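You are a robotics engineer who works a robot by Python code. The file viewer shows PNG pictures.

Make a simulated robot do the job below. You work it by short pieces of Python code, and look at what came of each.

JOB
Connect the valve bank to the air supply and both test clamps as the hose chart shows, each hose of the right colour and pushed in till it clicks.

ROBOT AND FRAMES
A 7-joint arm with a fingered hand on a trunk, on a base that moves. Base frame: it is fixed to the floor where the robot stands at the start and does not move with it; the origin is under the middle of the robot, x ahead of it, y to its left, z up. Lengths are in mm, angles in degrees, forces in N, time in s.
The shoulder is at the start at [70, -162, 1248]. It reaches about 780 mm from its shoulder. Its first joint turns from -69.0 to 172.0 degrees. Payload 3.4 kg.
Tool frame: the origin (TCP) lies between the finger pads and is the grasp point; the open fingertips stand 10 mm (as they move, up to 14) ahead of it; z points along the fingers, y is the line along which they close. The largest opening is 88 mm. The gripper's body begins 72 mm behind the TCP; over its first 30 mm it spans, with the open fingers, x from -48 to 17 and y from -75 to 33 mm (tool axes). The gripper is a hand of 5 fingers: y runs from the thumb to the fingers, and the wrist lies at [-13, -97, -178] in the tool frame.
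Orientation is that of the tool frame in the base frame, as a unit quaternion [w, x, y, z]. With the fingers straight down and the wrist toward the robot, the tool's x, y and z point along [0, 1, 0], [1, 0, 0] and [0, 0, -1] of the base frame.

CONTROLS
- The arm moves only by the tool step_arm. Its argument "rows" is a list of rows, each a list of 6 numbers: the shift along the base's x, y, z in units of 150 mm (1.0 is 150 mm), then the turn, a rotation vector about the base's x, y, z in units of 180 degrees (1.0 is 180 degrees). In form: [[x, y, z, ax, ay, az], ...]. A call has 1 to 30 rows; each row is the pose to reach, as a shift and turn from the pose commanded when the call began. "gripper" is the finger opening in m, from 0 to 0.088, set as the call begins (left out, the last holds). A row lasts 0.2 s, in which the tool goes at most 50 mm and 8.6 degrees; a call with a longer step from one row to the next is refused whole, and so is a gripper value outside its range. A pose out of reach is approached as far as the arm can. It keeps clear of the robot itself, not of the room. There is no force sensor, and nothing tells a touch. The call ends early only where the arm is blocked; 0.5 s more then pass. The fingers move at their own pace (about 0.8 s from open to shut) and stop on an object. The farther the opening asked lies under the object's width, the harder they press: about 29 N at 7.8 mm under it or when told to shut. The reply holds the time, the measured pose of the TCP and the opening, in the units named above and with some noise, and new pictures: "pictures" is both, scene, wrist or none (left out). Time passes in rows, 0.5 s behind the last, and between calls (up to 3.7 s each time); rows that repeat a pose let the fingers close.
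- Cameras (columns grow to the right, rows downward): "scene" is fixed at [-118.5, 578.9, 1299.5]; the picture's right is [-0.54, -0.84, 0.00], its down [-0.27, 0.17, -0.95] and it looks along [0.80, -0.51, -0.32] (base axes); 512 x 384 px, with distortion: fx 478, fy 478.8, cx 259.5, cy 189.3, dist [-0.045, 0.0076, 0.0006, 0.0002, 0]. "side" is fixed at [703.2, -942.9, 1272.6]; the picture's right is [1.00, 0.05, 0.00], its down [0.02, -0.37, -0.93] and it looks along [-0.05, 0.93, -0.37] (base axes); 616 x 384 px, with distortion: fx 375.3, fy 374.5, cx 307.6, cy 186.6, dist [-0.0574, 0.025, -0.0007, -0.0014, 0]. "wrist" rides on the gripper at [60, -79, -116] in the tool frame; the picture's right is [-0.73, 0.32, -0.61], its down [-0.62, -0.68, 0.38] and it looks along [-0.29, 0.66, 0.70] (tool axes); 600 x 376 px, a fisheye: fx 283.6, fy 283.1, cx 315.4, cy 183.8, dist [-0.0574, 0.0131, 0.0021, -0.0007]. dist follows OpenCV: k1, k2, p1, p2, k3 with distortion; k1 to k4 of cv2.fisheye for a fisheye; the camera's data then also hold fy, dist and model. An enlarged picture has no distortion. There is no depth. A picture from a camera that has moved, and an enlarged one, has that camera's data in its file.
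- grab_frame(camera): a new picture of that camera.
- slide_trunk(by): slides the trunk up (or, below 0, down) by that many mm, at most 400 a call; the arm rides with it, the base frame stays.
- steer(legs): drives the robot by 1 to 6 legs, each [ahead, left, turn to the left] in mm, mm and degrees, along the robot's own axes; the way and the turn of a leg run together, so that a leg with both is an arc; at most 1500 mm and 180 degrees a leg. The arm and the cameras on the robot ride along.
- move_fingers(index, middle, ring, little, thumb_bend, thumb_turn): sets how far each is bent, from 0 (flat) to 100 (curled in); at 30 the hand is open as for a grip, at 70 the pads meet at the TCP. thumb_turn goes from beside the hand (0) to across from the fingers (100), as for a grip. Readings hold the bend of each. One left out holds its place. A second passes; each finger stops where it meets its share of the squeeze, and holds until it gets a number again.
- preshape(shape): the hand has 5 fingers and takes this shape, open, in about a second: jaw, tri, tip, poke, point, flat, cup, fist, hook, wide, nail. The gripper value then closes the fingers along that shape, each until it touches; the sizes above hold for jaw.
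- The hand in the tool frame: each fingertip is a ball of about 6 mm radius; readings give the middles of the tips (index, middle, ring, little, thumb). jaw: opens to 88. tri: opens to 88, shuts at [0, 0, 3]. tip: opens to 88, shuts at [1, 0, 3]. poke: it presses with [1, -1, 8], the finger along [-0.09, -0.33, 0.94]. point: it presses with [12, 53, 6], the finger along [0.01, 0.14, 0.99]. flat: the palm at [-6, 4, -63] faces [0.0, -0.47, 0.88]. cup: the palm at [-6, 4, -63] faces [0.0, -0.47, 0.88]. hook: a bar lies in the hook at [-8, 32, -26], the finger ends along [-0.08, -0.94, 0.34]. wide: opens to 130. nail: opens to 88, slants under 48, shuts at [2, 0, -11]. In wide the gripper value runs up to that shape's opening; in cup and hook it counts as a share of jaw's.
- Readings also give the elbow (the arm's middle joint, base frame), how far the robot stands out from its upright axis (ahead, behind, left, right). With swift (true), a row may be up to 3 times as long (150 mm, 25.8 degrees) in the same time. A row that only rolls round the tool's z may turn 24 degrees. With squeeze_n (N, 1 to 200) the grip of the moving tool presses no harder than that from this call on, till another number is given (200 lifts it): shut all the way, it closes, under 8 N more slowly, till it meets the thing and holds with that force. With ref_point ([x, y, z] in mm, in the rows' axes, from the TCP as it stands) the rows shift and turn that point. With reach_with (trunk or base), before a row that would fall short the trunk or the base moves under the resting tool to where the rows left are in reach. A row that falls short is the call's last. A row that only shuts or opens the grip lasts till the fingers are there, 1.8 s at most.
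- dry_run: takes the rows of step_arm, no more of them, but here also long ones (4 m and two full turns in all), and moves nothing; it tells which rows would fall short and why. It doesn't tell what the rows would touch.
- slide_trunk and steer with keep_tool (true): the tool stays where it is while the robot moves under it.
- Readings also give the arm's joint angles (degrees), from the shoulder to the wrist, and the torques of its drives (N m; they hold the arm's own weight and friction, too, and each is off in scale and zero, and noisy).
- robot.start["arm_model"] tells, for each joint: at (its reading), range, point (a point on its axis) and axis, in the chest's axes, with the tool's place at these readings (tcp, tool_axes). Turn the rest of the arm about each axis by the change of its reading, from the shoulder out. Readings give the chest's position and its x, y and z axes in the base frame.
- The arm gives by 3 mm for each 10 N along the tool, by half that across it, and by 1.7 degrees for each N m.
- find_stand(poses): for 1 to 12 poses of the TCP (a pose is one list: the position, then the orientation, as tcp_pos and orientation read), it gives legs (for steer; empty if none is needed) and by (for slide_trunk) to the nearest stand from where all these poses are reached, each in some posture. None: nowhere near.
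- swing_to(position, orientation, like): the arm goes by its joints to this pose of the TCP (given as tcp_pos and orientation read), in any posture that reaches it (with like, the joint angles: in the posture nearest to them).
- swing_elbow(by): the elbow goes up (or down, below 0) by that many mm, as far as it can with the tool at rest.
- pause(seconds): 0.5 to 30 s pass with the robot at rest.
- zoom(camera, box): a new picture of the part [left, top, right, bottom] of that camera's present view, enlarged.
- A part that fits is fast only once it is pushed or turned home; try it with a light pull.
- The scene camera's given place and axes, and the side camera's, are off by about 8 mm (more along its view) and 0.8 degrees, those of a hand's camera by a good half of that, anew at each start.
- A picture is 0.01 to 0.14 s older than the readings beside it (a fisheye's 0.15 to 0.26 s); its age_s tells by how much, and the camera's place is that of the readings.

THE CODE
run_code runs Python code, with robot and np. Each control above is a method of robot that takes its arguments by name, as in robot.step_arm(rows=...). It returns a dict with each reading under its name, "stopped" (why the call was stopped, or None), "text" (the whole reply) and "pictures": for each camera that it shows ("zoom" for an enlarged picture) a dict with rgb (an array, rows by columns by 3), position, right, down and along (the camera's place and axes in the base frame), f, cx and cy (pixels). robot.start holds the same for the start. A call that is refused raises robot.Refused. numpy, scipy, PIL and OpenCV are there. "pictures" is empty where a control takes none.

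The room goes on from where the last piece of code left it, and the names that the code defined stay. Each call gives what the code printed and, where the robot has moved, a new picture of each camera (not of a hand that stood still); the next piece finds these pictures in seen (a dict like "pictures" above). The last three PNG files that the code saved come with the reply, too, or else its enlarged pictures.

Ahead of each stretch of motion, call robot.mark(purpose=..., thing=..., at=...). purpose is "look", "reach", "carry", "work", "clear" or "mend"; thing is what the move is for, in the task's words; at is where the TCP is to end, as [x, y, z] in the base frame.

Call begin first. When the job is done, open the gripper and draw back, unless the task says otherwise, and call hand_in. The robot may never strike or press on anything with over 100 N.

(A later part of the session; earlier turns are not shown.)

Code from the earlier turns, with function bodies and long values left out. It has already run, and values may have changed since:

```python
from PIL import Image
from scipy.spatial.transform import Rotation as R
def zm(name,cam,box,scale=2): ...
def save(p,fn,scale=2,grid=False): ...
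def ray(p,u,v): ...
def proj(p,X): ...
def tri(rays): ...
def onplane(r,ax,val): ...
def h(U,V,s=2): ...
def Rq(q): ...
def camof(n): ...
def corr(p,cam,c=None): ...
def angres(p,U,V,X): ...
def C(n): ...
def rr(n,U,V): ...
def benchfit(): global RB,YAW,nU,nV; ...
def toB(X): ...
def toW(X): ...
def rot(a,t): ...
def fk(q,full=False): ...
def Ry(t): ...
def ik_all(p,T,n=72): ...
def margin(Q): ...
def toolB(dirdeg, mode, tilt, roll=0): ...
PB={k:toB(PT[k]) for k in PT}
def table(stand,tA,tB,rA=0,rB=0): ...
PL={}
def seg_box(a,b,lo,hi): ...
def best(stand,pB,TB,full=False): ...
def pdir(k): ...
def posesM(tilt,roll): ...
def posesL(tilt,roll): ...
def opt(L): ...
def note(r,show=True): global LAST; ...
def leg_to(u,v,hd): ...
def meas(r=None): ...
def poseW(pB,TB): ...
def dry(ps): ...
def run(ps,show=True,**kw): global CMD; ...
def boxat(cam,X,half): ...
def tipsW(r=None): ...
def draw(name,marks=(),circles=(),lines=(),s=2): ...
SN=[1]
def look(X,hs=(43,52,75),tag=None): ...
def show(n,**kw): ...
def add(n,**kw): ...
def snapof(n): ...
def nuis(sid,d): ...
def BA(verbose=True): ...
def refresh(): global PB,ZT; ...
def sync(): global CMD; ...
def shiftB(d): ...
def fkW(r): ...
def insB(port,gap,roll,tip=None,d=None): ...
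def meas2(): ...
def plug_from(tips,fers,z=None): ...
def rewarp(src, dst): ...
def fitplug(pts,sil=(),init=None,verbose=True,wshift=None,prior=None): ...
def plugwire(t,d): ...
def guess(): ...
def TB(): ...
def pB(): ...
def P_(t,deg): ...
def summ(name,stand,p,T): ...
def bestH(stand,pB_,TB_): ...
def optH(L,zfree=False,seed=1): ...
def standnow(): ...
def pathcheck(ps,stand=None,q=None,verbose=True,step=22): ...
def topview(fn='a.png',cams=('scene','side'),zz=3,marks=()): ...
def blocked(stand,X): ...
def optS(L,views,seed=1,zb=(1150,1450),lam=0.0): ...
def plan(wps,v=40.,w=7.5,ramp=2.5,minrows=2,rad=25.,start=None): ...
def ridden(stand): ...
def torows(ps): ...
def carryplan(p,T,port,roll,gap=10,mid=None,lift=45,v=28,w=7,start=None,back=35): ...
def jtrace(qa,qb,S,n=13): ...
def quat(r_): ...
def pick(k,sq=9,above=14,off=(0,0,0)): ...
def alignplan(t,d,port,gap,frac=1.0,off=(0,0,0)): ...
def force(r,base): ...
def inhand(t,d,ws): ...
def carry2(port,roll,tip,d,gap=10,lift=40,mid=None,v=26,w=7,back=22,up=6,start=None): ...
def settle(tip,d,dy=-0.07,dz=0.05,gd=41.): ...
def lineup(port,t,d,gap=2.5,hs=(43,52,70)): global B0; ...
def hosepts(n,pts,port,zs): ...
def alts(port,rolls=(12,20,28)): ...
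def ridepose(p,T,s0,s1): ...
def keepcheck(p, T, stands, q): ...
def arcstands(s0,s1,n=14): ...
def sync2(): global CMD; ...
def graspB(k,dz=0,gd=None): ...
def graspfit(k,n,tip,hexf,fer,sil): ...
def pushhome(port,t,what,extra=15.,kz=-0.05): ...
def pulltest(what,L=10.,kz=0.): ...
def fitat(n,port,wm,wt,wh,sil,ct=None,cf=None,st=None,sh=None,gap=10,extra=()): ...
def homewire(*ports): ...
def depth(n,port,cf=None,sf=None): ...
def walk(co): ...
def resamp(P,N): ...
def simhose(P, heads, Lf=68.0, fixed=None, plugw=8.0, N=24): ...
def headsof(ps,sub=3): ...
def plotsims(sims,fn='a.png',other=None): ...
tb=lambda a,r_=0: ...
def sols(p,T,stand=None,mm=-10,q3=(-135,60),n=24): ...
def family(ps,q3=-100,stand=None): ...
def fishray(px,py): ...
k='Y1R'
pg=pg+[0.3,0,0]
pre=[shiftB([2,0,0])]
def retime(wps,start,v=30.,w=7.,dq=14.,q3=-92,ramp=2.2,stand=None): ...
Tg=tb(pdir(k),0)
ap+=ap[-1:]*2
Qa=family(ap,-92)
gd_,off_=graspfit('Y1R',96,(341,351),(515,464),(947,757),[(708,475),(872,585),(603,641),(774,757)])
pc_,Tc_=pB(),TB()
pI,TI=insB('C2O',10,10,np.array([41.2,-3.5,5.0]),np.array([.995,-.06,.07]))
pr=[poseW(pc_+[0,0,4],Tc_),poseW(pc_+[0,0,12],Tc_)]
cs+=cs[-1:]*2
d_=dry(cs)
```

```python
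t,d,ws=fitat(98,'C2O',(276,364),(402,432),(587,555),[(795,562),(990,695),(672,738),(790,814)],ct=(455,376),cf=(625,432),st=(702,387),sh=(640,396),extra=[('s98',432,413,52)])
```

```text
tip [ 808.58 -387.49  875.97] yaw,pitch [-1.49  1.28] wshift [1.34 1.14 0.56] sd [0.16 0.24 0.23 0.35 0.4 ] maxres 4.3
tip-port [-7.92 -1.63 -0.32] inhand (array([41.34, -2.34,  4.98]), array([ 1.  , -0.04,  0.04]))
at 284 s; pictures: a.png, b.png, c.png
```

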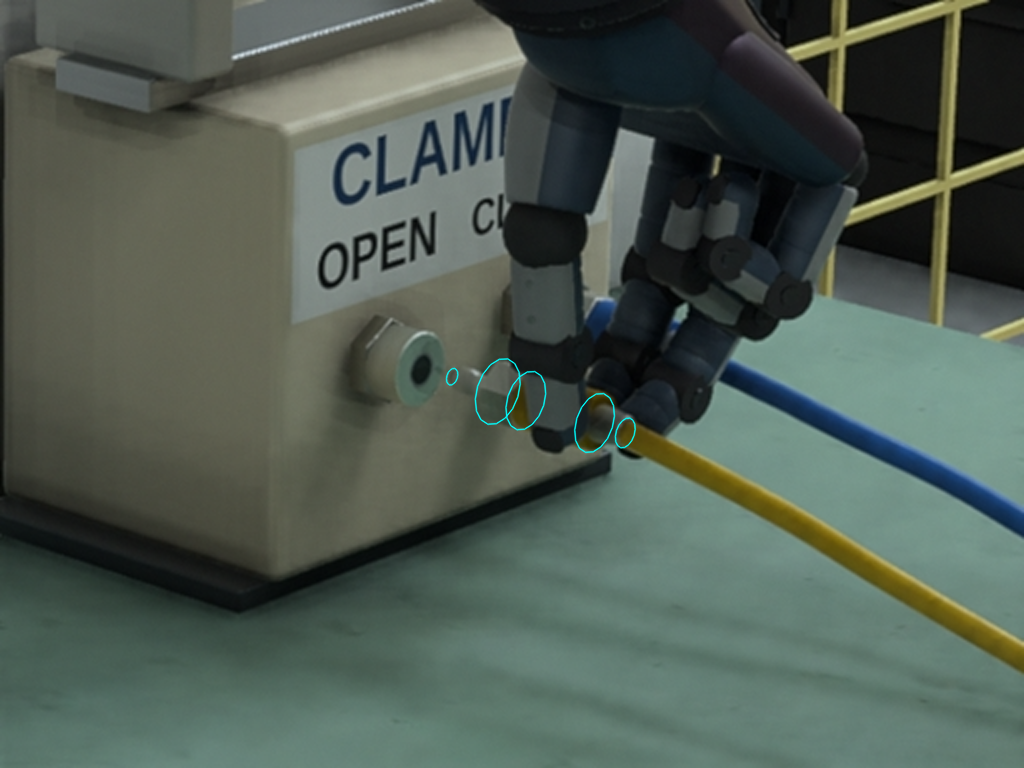

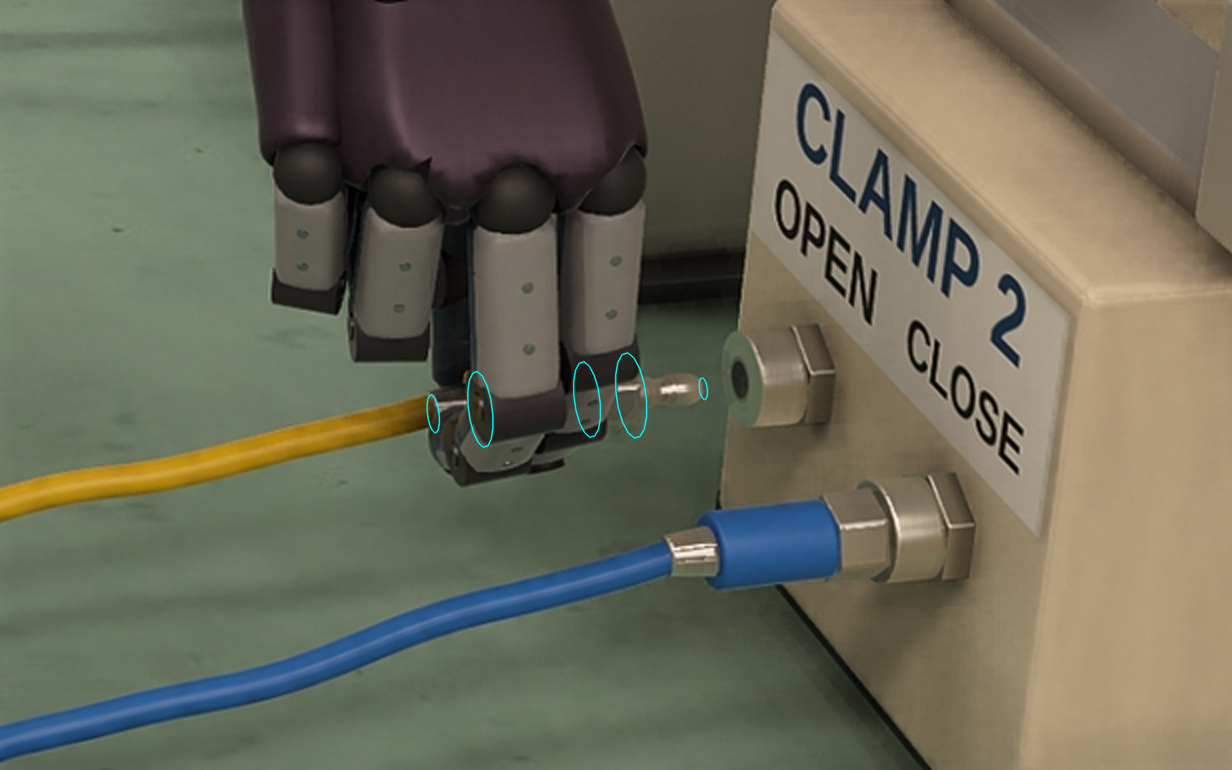

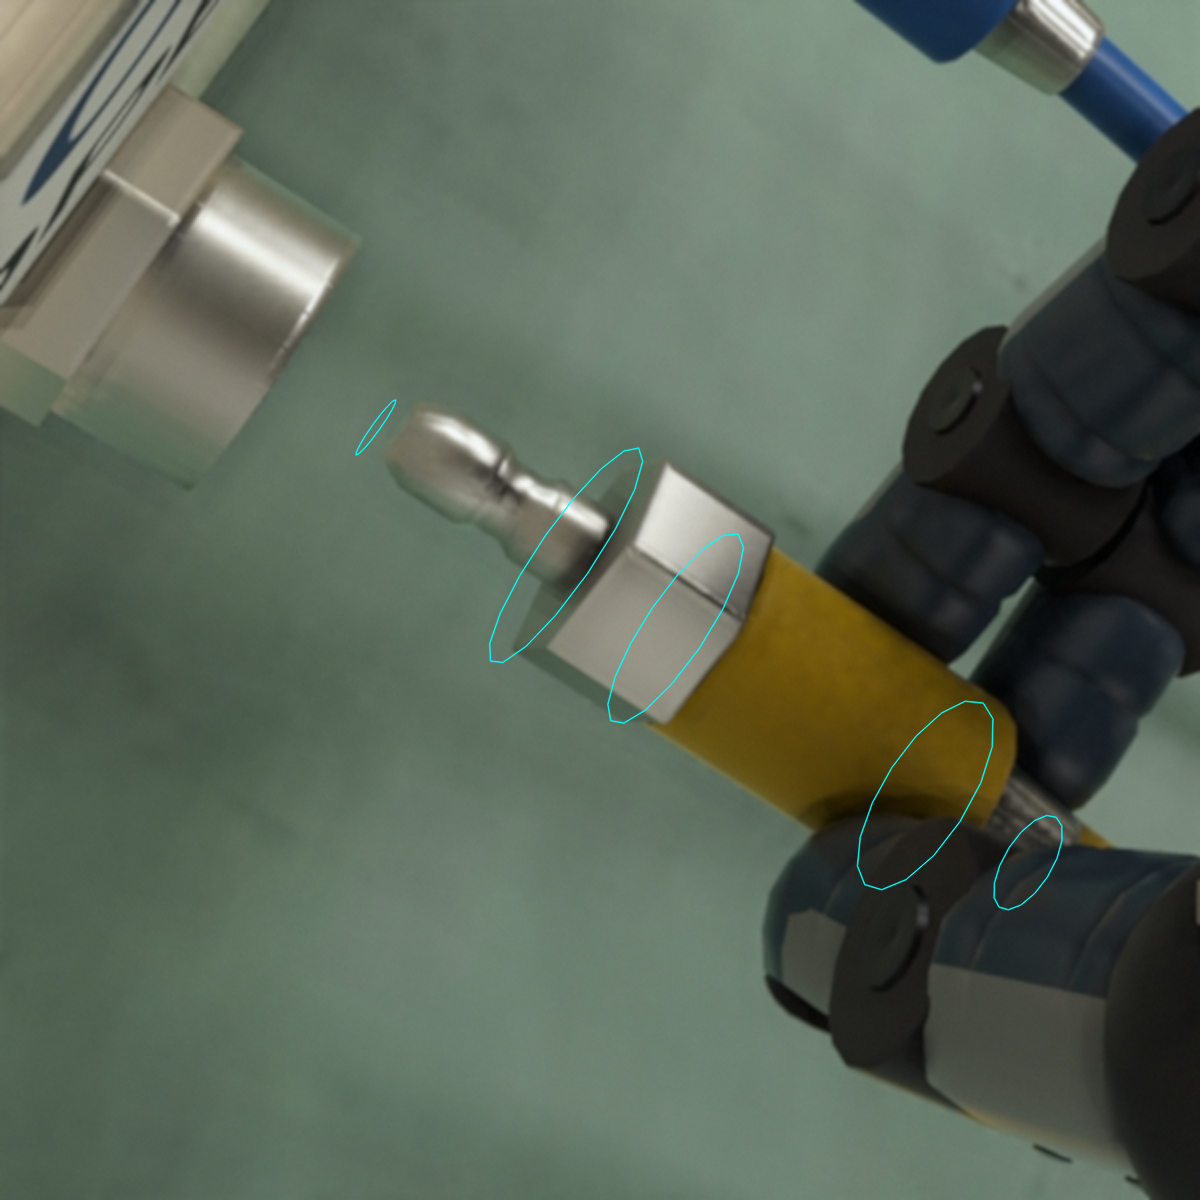

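```python
lineup('C2O',t,d,gap=2.5)
print('camera',toB(np.array(robot.grab_frame(camera='wrist')['pictures']['wrist']['position'],float)))
```

```text
[5.48 0.5  1.3 ]
t 285.1 stopped None tcpB [ 771.72 -386.6   878.9 ] w 8.6 q [16.8, 78.2, -97.9, 88.0, -125.8, 40.1, 10.1]
  err pos [ 1.32  0.12 -0.57] rot [-0.02 -0.16  0.04]
[[7.3, 10.7, 3.5], [-7.3, 8.2, 2.9], [-20.8, -4.5, -55.0], [-30.5, -4.3, -58.4], [0.6, -11.8, 1.9]] [1.43, 11.09, 1.18, 0.42, 0.02, 0.24, 0.02]
99
camera [ 827.84 -332.24 1009.6 ]
at 285 s; pictures: scene, wrist, side, a.png, b.png, c.png
```

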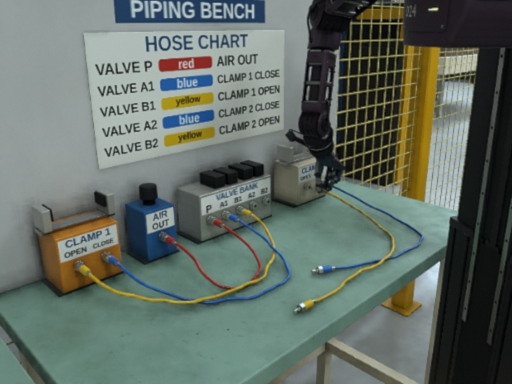

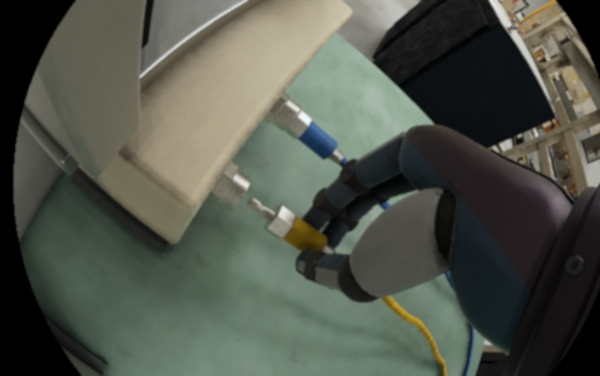

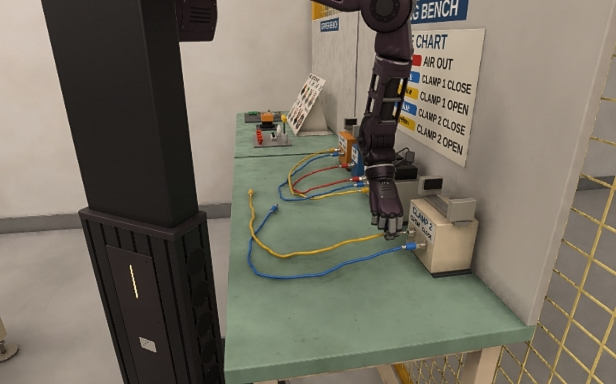

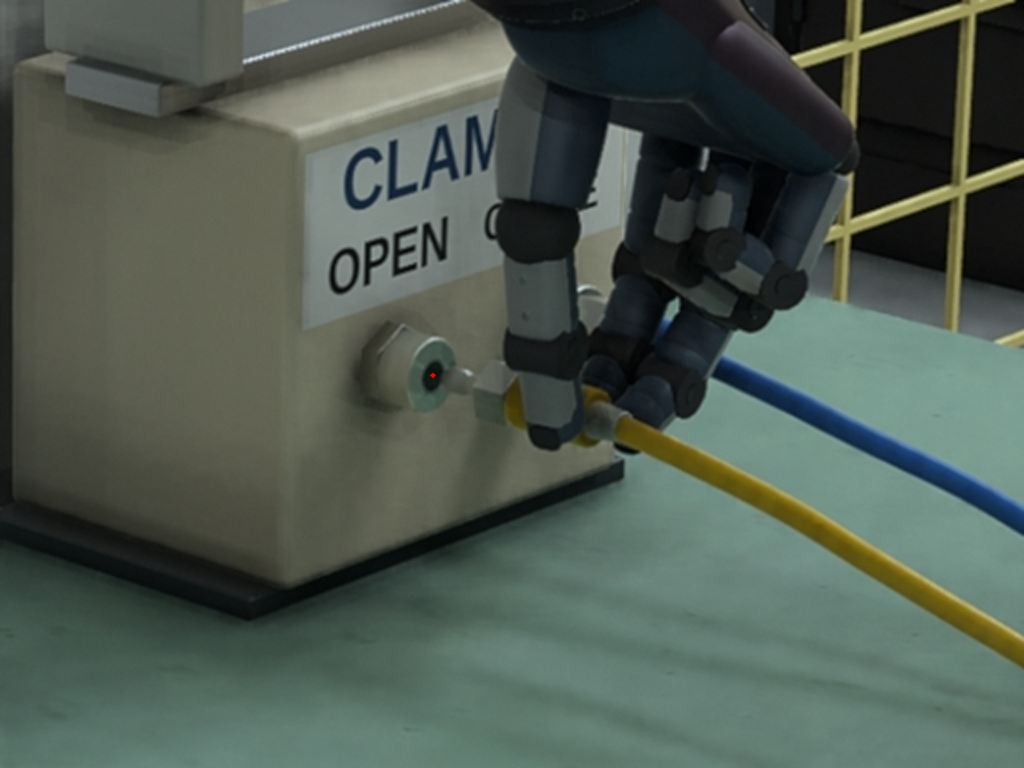

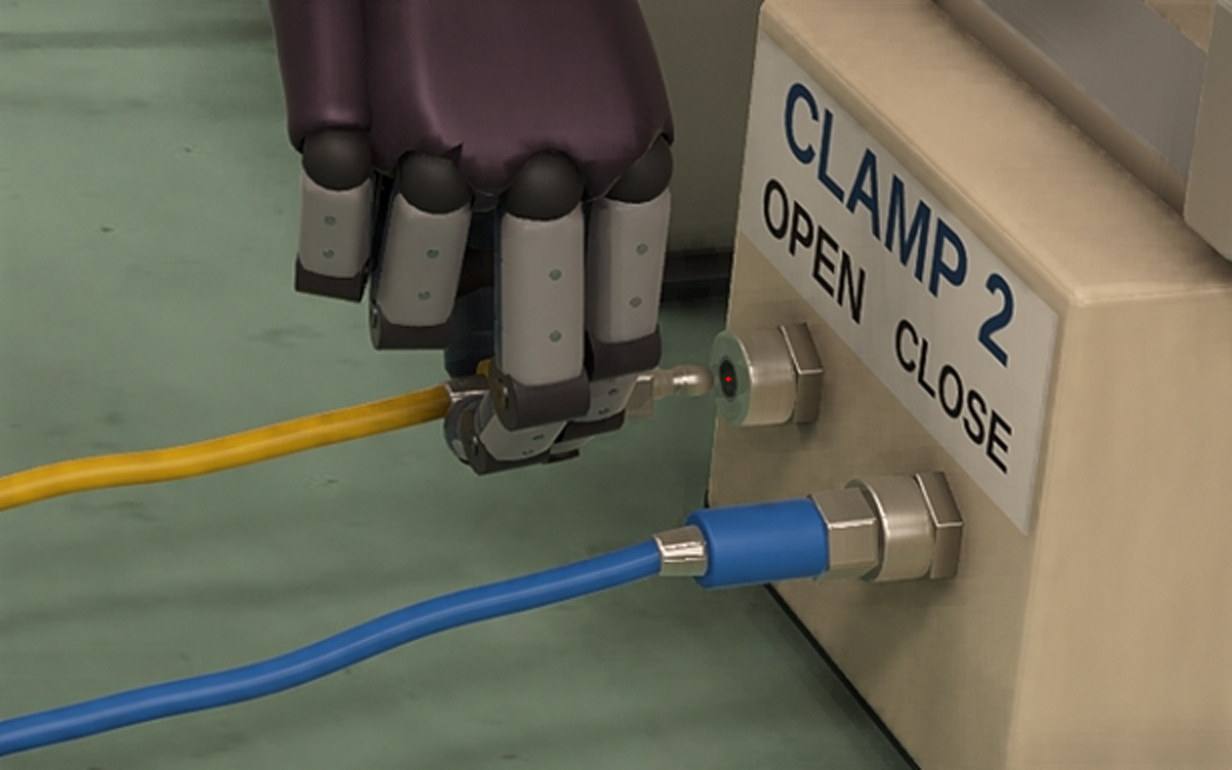

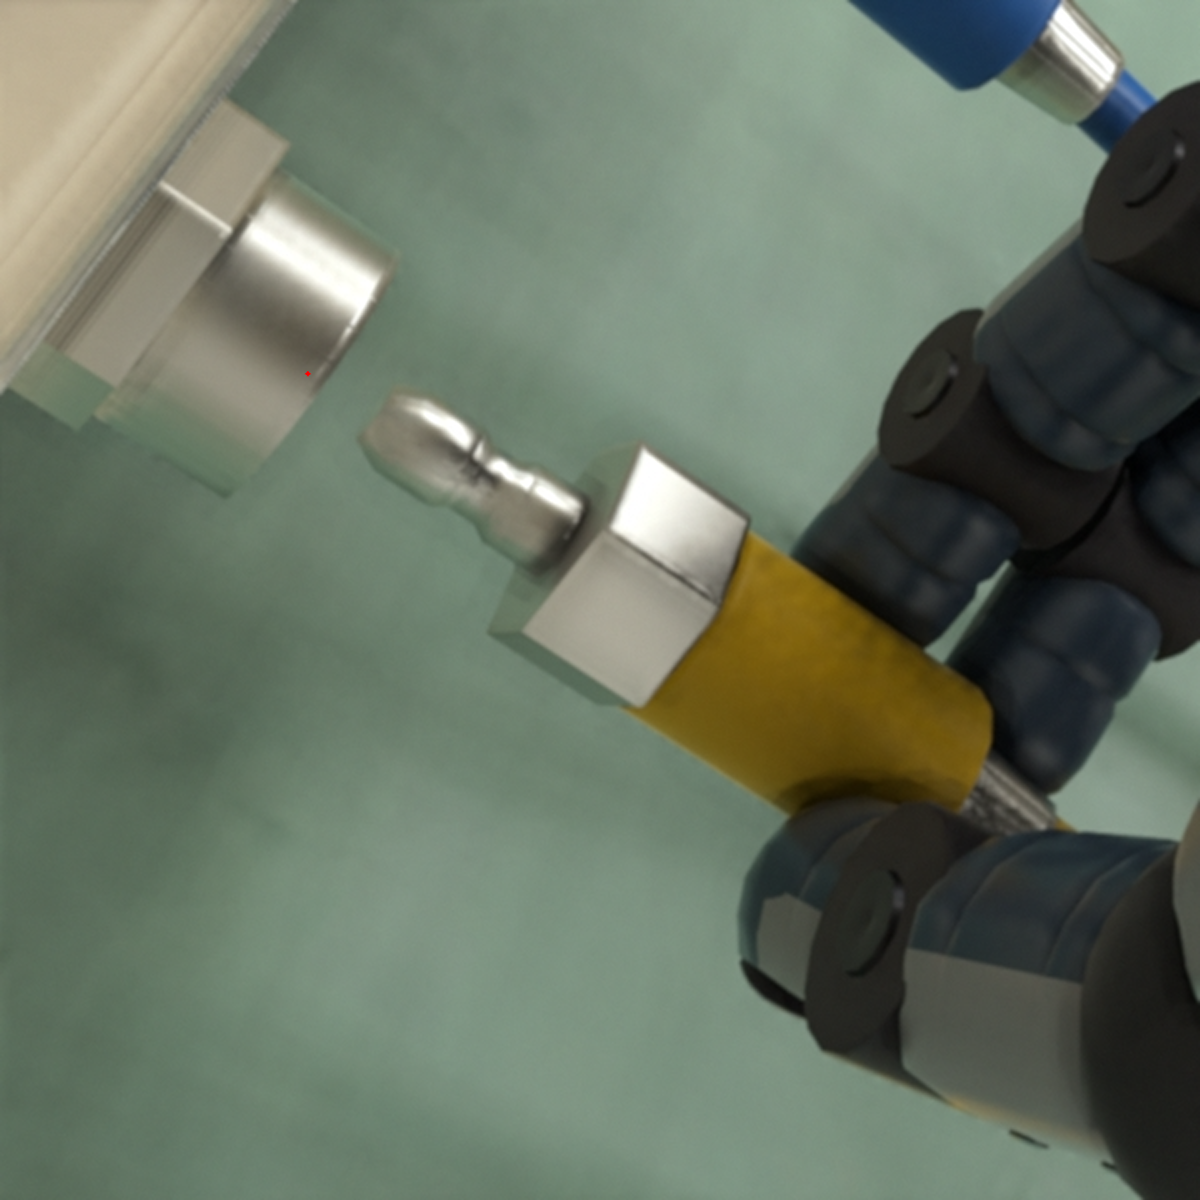

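```python
t,d,ws=fitat(99,'C2O',(313,375),(377,415),(562,538),[(770,545),(965,678),(647,721),(765,797)],ct=(445,378),cf=(621,430),st=(713,378),sh=(653,386),extra=[('s99',447,400,52)],gap=3)
e=t-PB['C2O']
if np.hypot(e[1],e[2])<1.3 and d[0]>0.999:
    pushhome('C2O',t,'push the yellow hose plug into clamp 2 OPEN till it clicks',extra=19.,kz=-0.03); show(SN[0],lines=homewire('C2O','C2C'))
```

```text
tip [ 813.34 -386.24  876.6 ] yaw,pitch [0.03 0.21] wshift [1.16 0.04 0.06] sd [0.16 0.24 0.23 0.35 0.39] maxres 5.1
tip-port [-3.16 -0.37  0.31] inhand (array([40.81, -1.96,  4.26]), array([ 1.  , -0.04,  0.04]))
t 286.3 stopped None tcpB [ 778.1  -386.49  878.8 ] w 8.6 q [17.3, 78.1, -97.7, 86.4, -123.7, 39.9, 7.5]
  err pos [-0.46 -0.14 -0.36] rot [-0.01 -0.15 -0.07]
[[7.3, 10.7, 3.5], [-7.3, 8.2, 2.9], [-20.8, -4.5, -55.0], [-30.5, -4.3, -58.4], [0.6, -11.8, 1.9]] [1.63, 11.8, 1.61, -0.64, -0.19, 0.17, 0.04] [ 2.26 -0.63 -3.39]
t 288.0 stopped None tcpB [ 791.74 -388.72  878.7 ] w 8.5 q [22.7, 77.6, -103.2, 82.8, -118.5, 38.2, 2.4]
  err pos [-5.82 -2.37  0.11] rot [-0.1   0.09 -0.05]
[[6.8, 8.9, 3.1], [-7.3, 8.2, 2.9], [-20.8, -4.5, -55.0], [-30.5, -4.3, -58.4], [-3.0, -10.6, 2.7]] [5.53, 14.58, 4.04, -3.86, -1.36, 0.1, 0.33] [12.88  2.62  6.  ]
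100
at 289 s; pictures: scene, wrist, side, a.png, b.png, c.png
```

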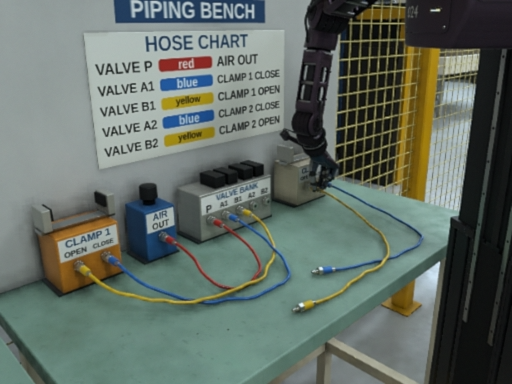

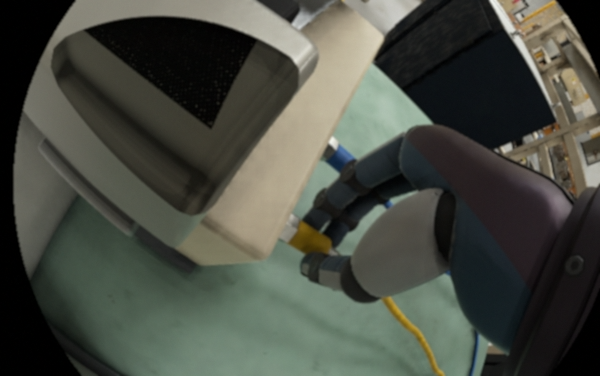

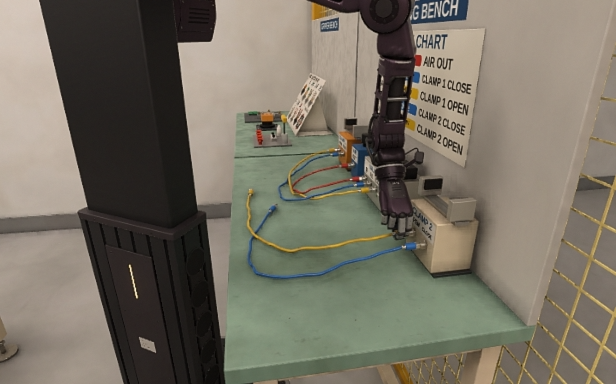

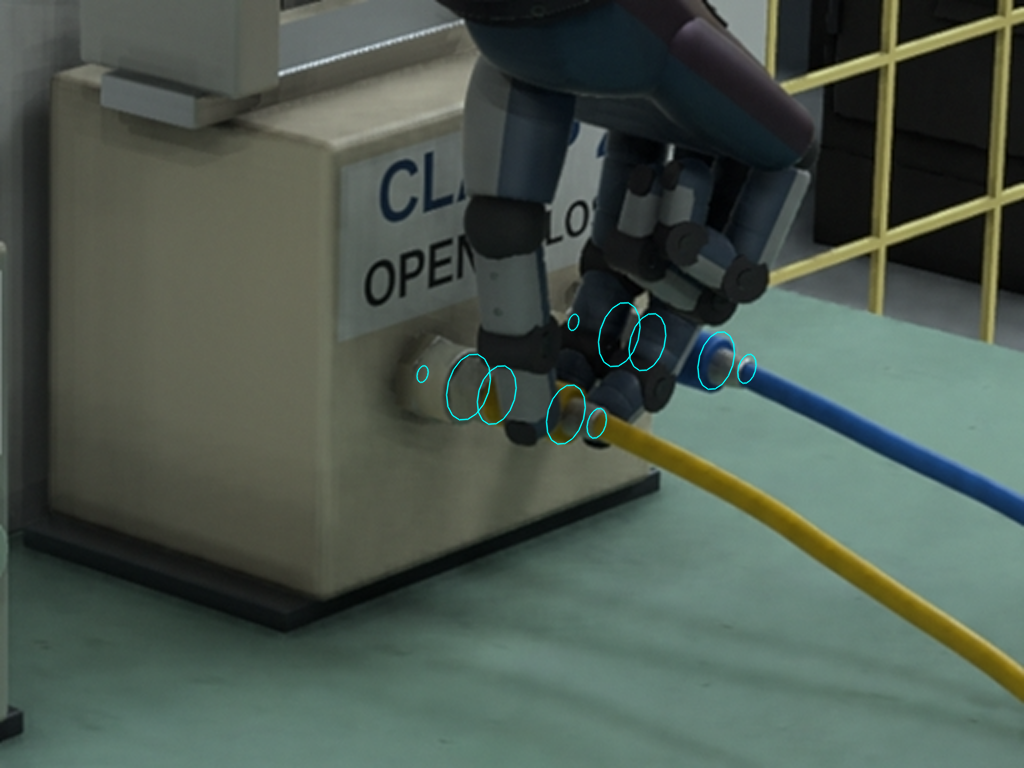

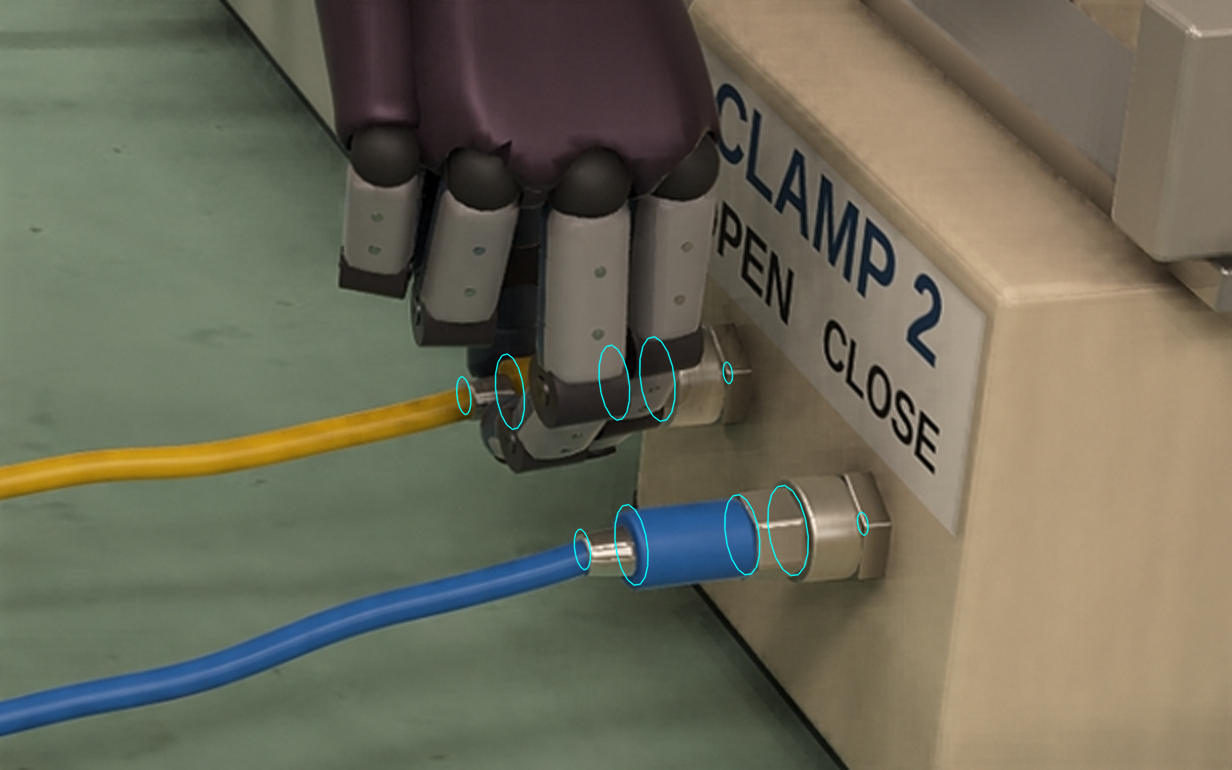

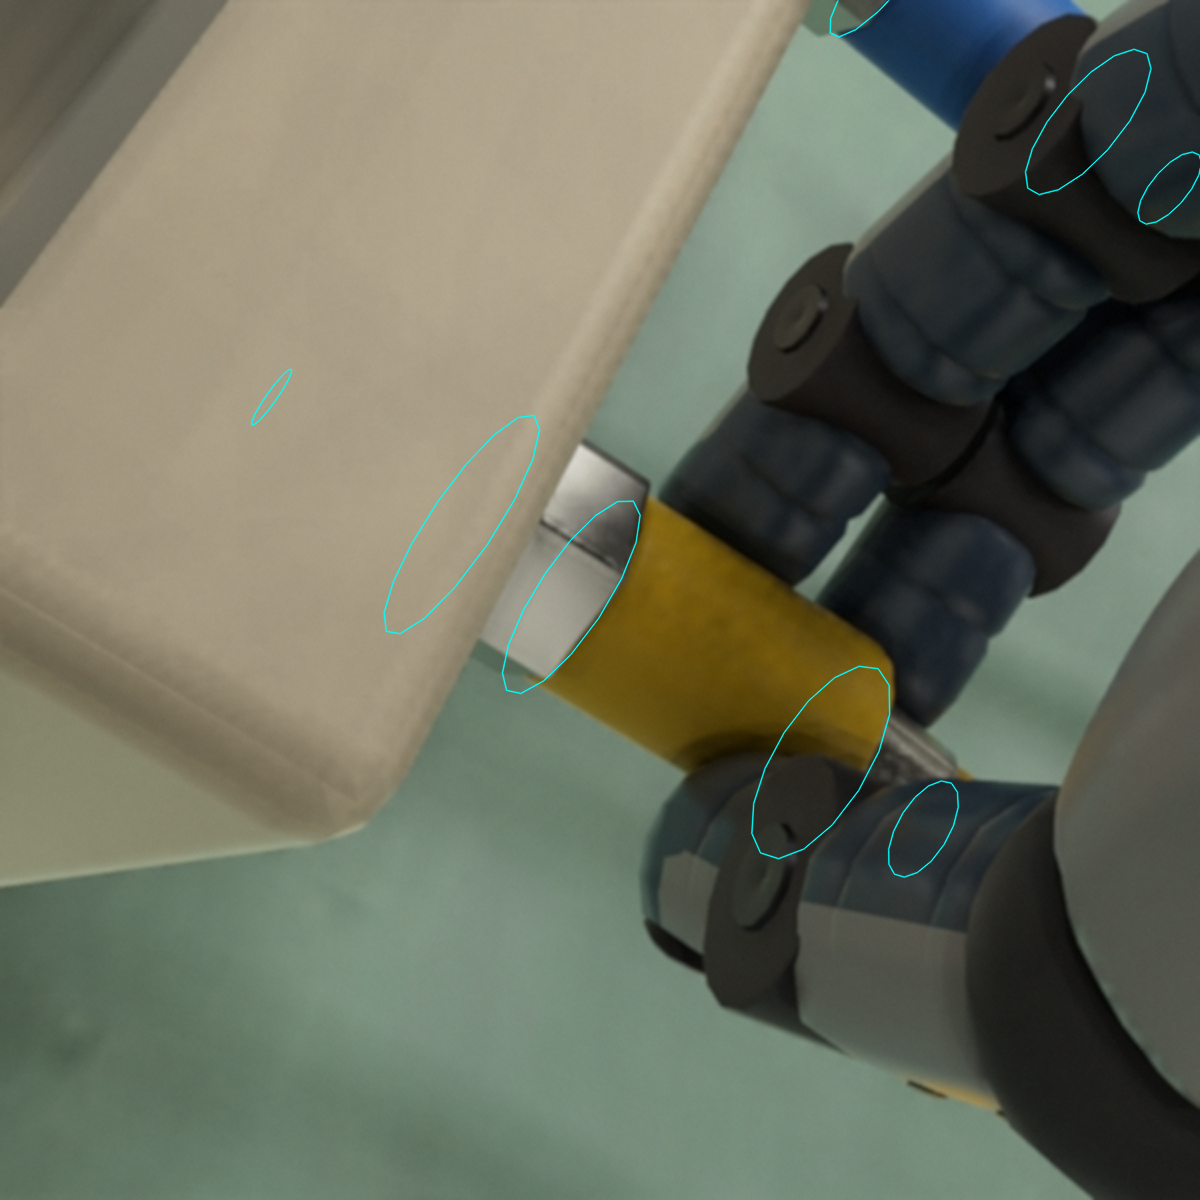

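```python
r=pulltest('the yellow hose plug in clamp 2 OPEN',L=15.)
n=look(meas()[0]+toW(np.array([18,0,0.])),hs=(43,52,70)); Image.fromarray(draw(f'w{n}',lines=homewire('C2O'))).save('c.png'); Image.fromarray(draw(f's{n}',lines=homewire('C2O','C2C'))).save('b.png'); print(n)
topview('a.png')
```

```text
t 290.6 stopped None tcpB [ 786.18 -387.89  877.5 ] w 7.7 q [22.1, 78.2, -103.0, 85.8, -122.7, 38.9, 7.3]
  err pos [ 3.63 -1.54 -1.09] rot [-0.05 -0.39  0.02]
[[6.2, 10.6, 4.2], [-7.3, 8.2, 2.9], [-21.1, -4.7, -54.1], [-31.2, -5.0, -60.2], [2.5, -10.6, 2.3]] [-0.12, 8.87, -0.22, 2.15, 0.62, 0.25, -0.13] [-5.41 -1.44 -2.86]
101
at 294 s; pictures: scene, wrist, side, c.png, b.png, a.png
```

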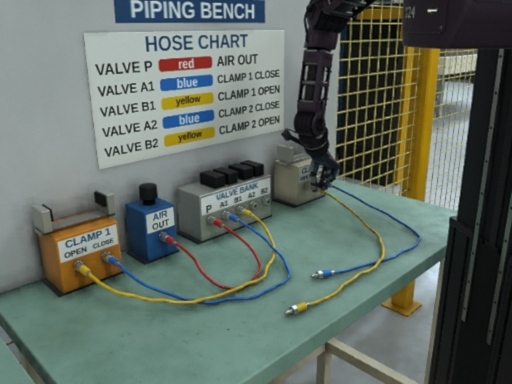

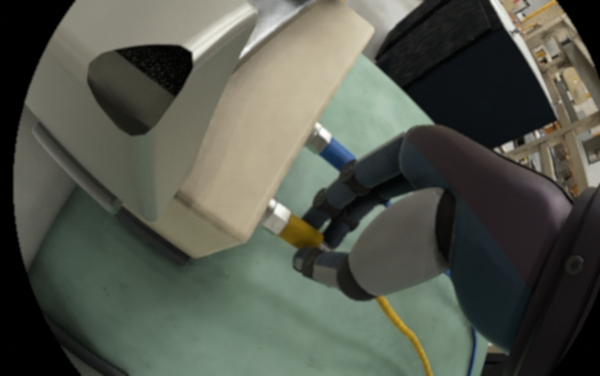

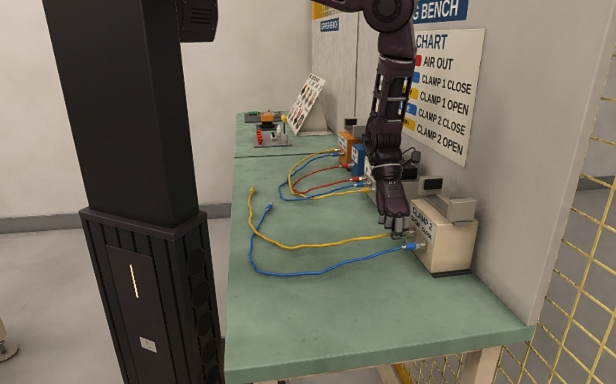

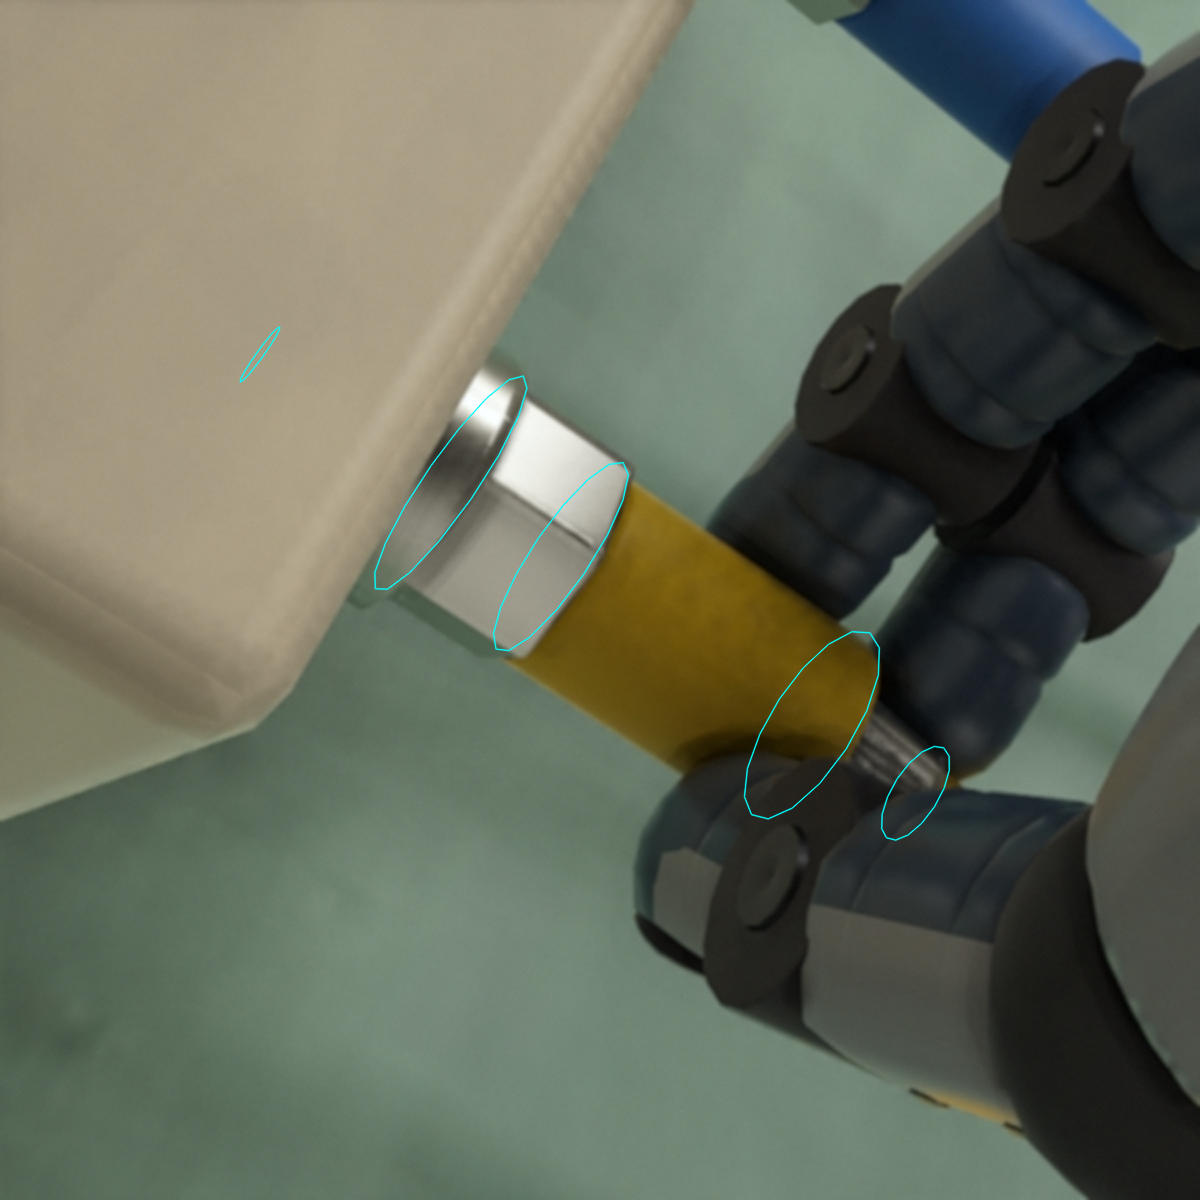

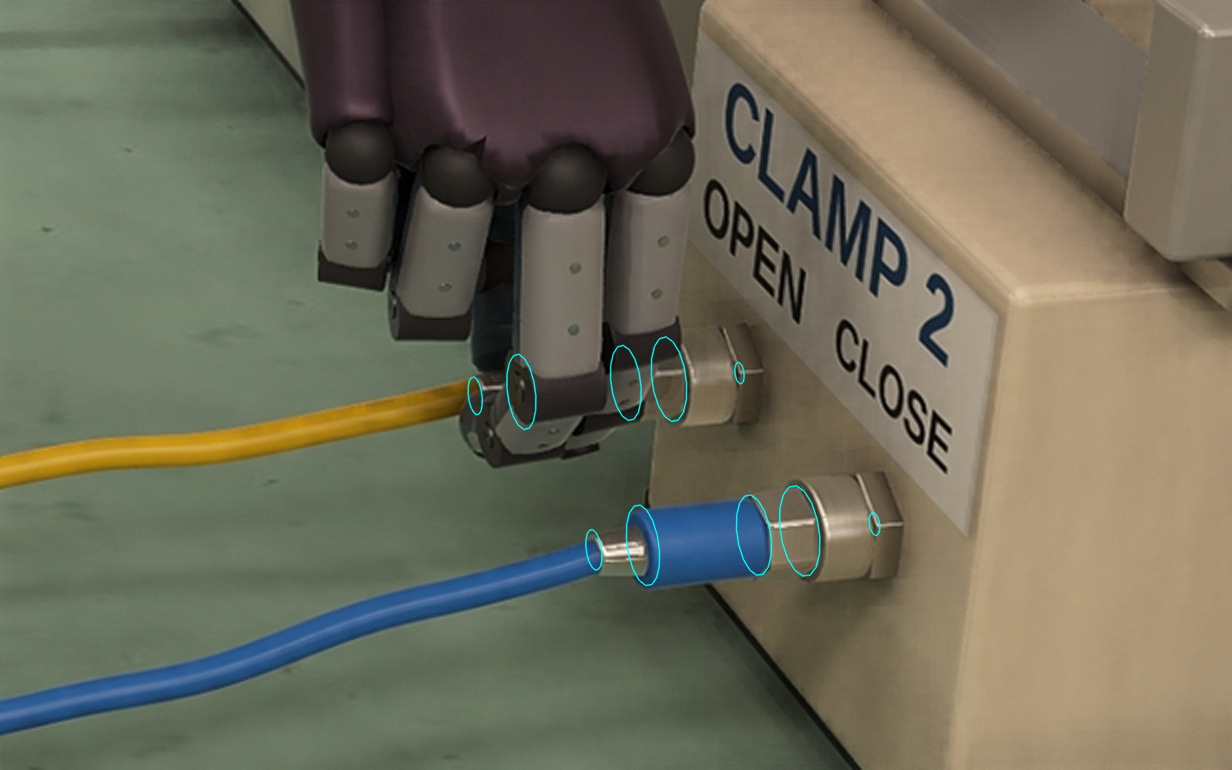

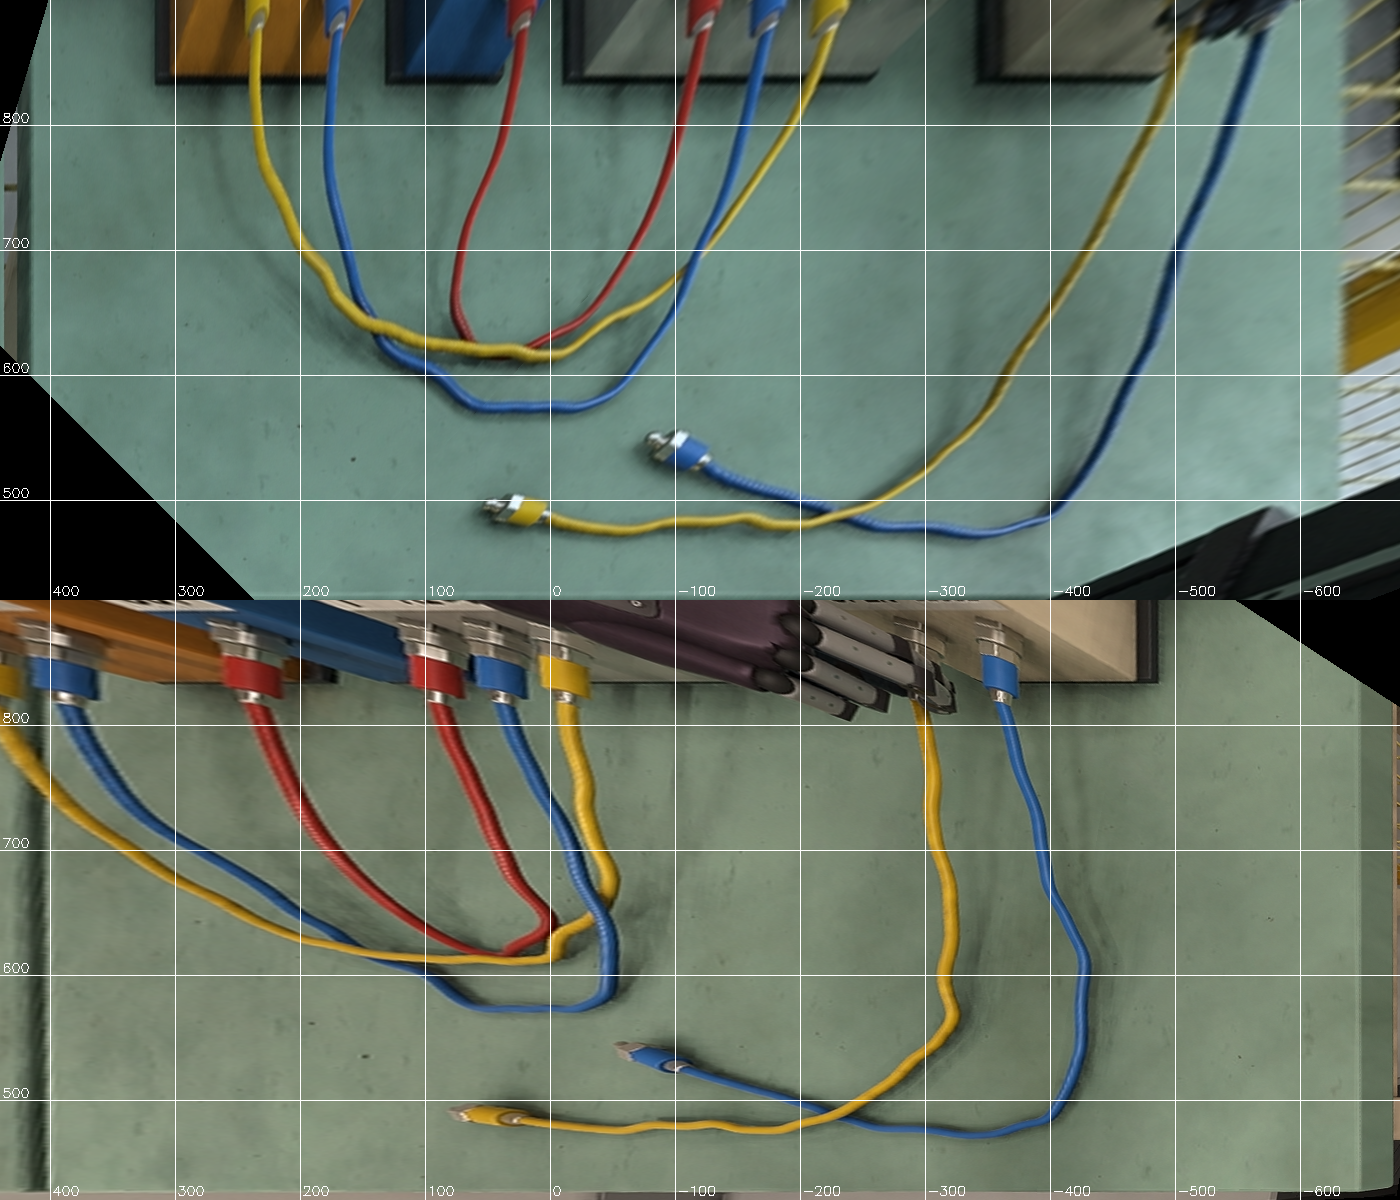

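```python
n=look(toW(np.array([534,-92,829.])),hs=(43,52,70)); print(n)
Image.fromarray(draw(f'c{n}')).save('a.png'); Image.fromarray(draw(f's{n}')).save('b.png')
n=look(toW(np.array([486,35,829.])),hs=(43,52,70)); print(n)
Image.fromarray(draw(f'c{n}')).save('c.png')
```

```text
102
103
at 295 s; pictures: a.png, b.png, c.png
```

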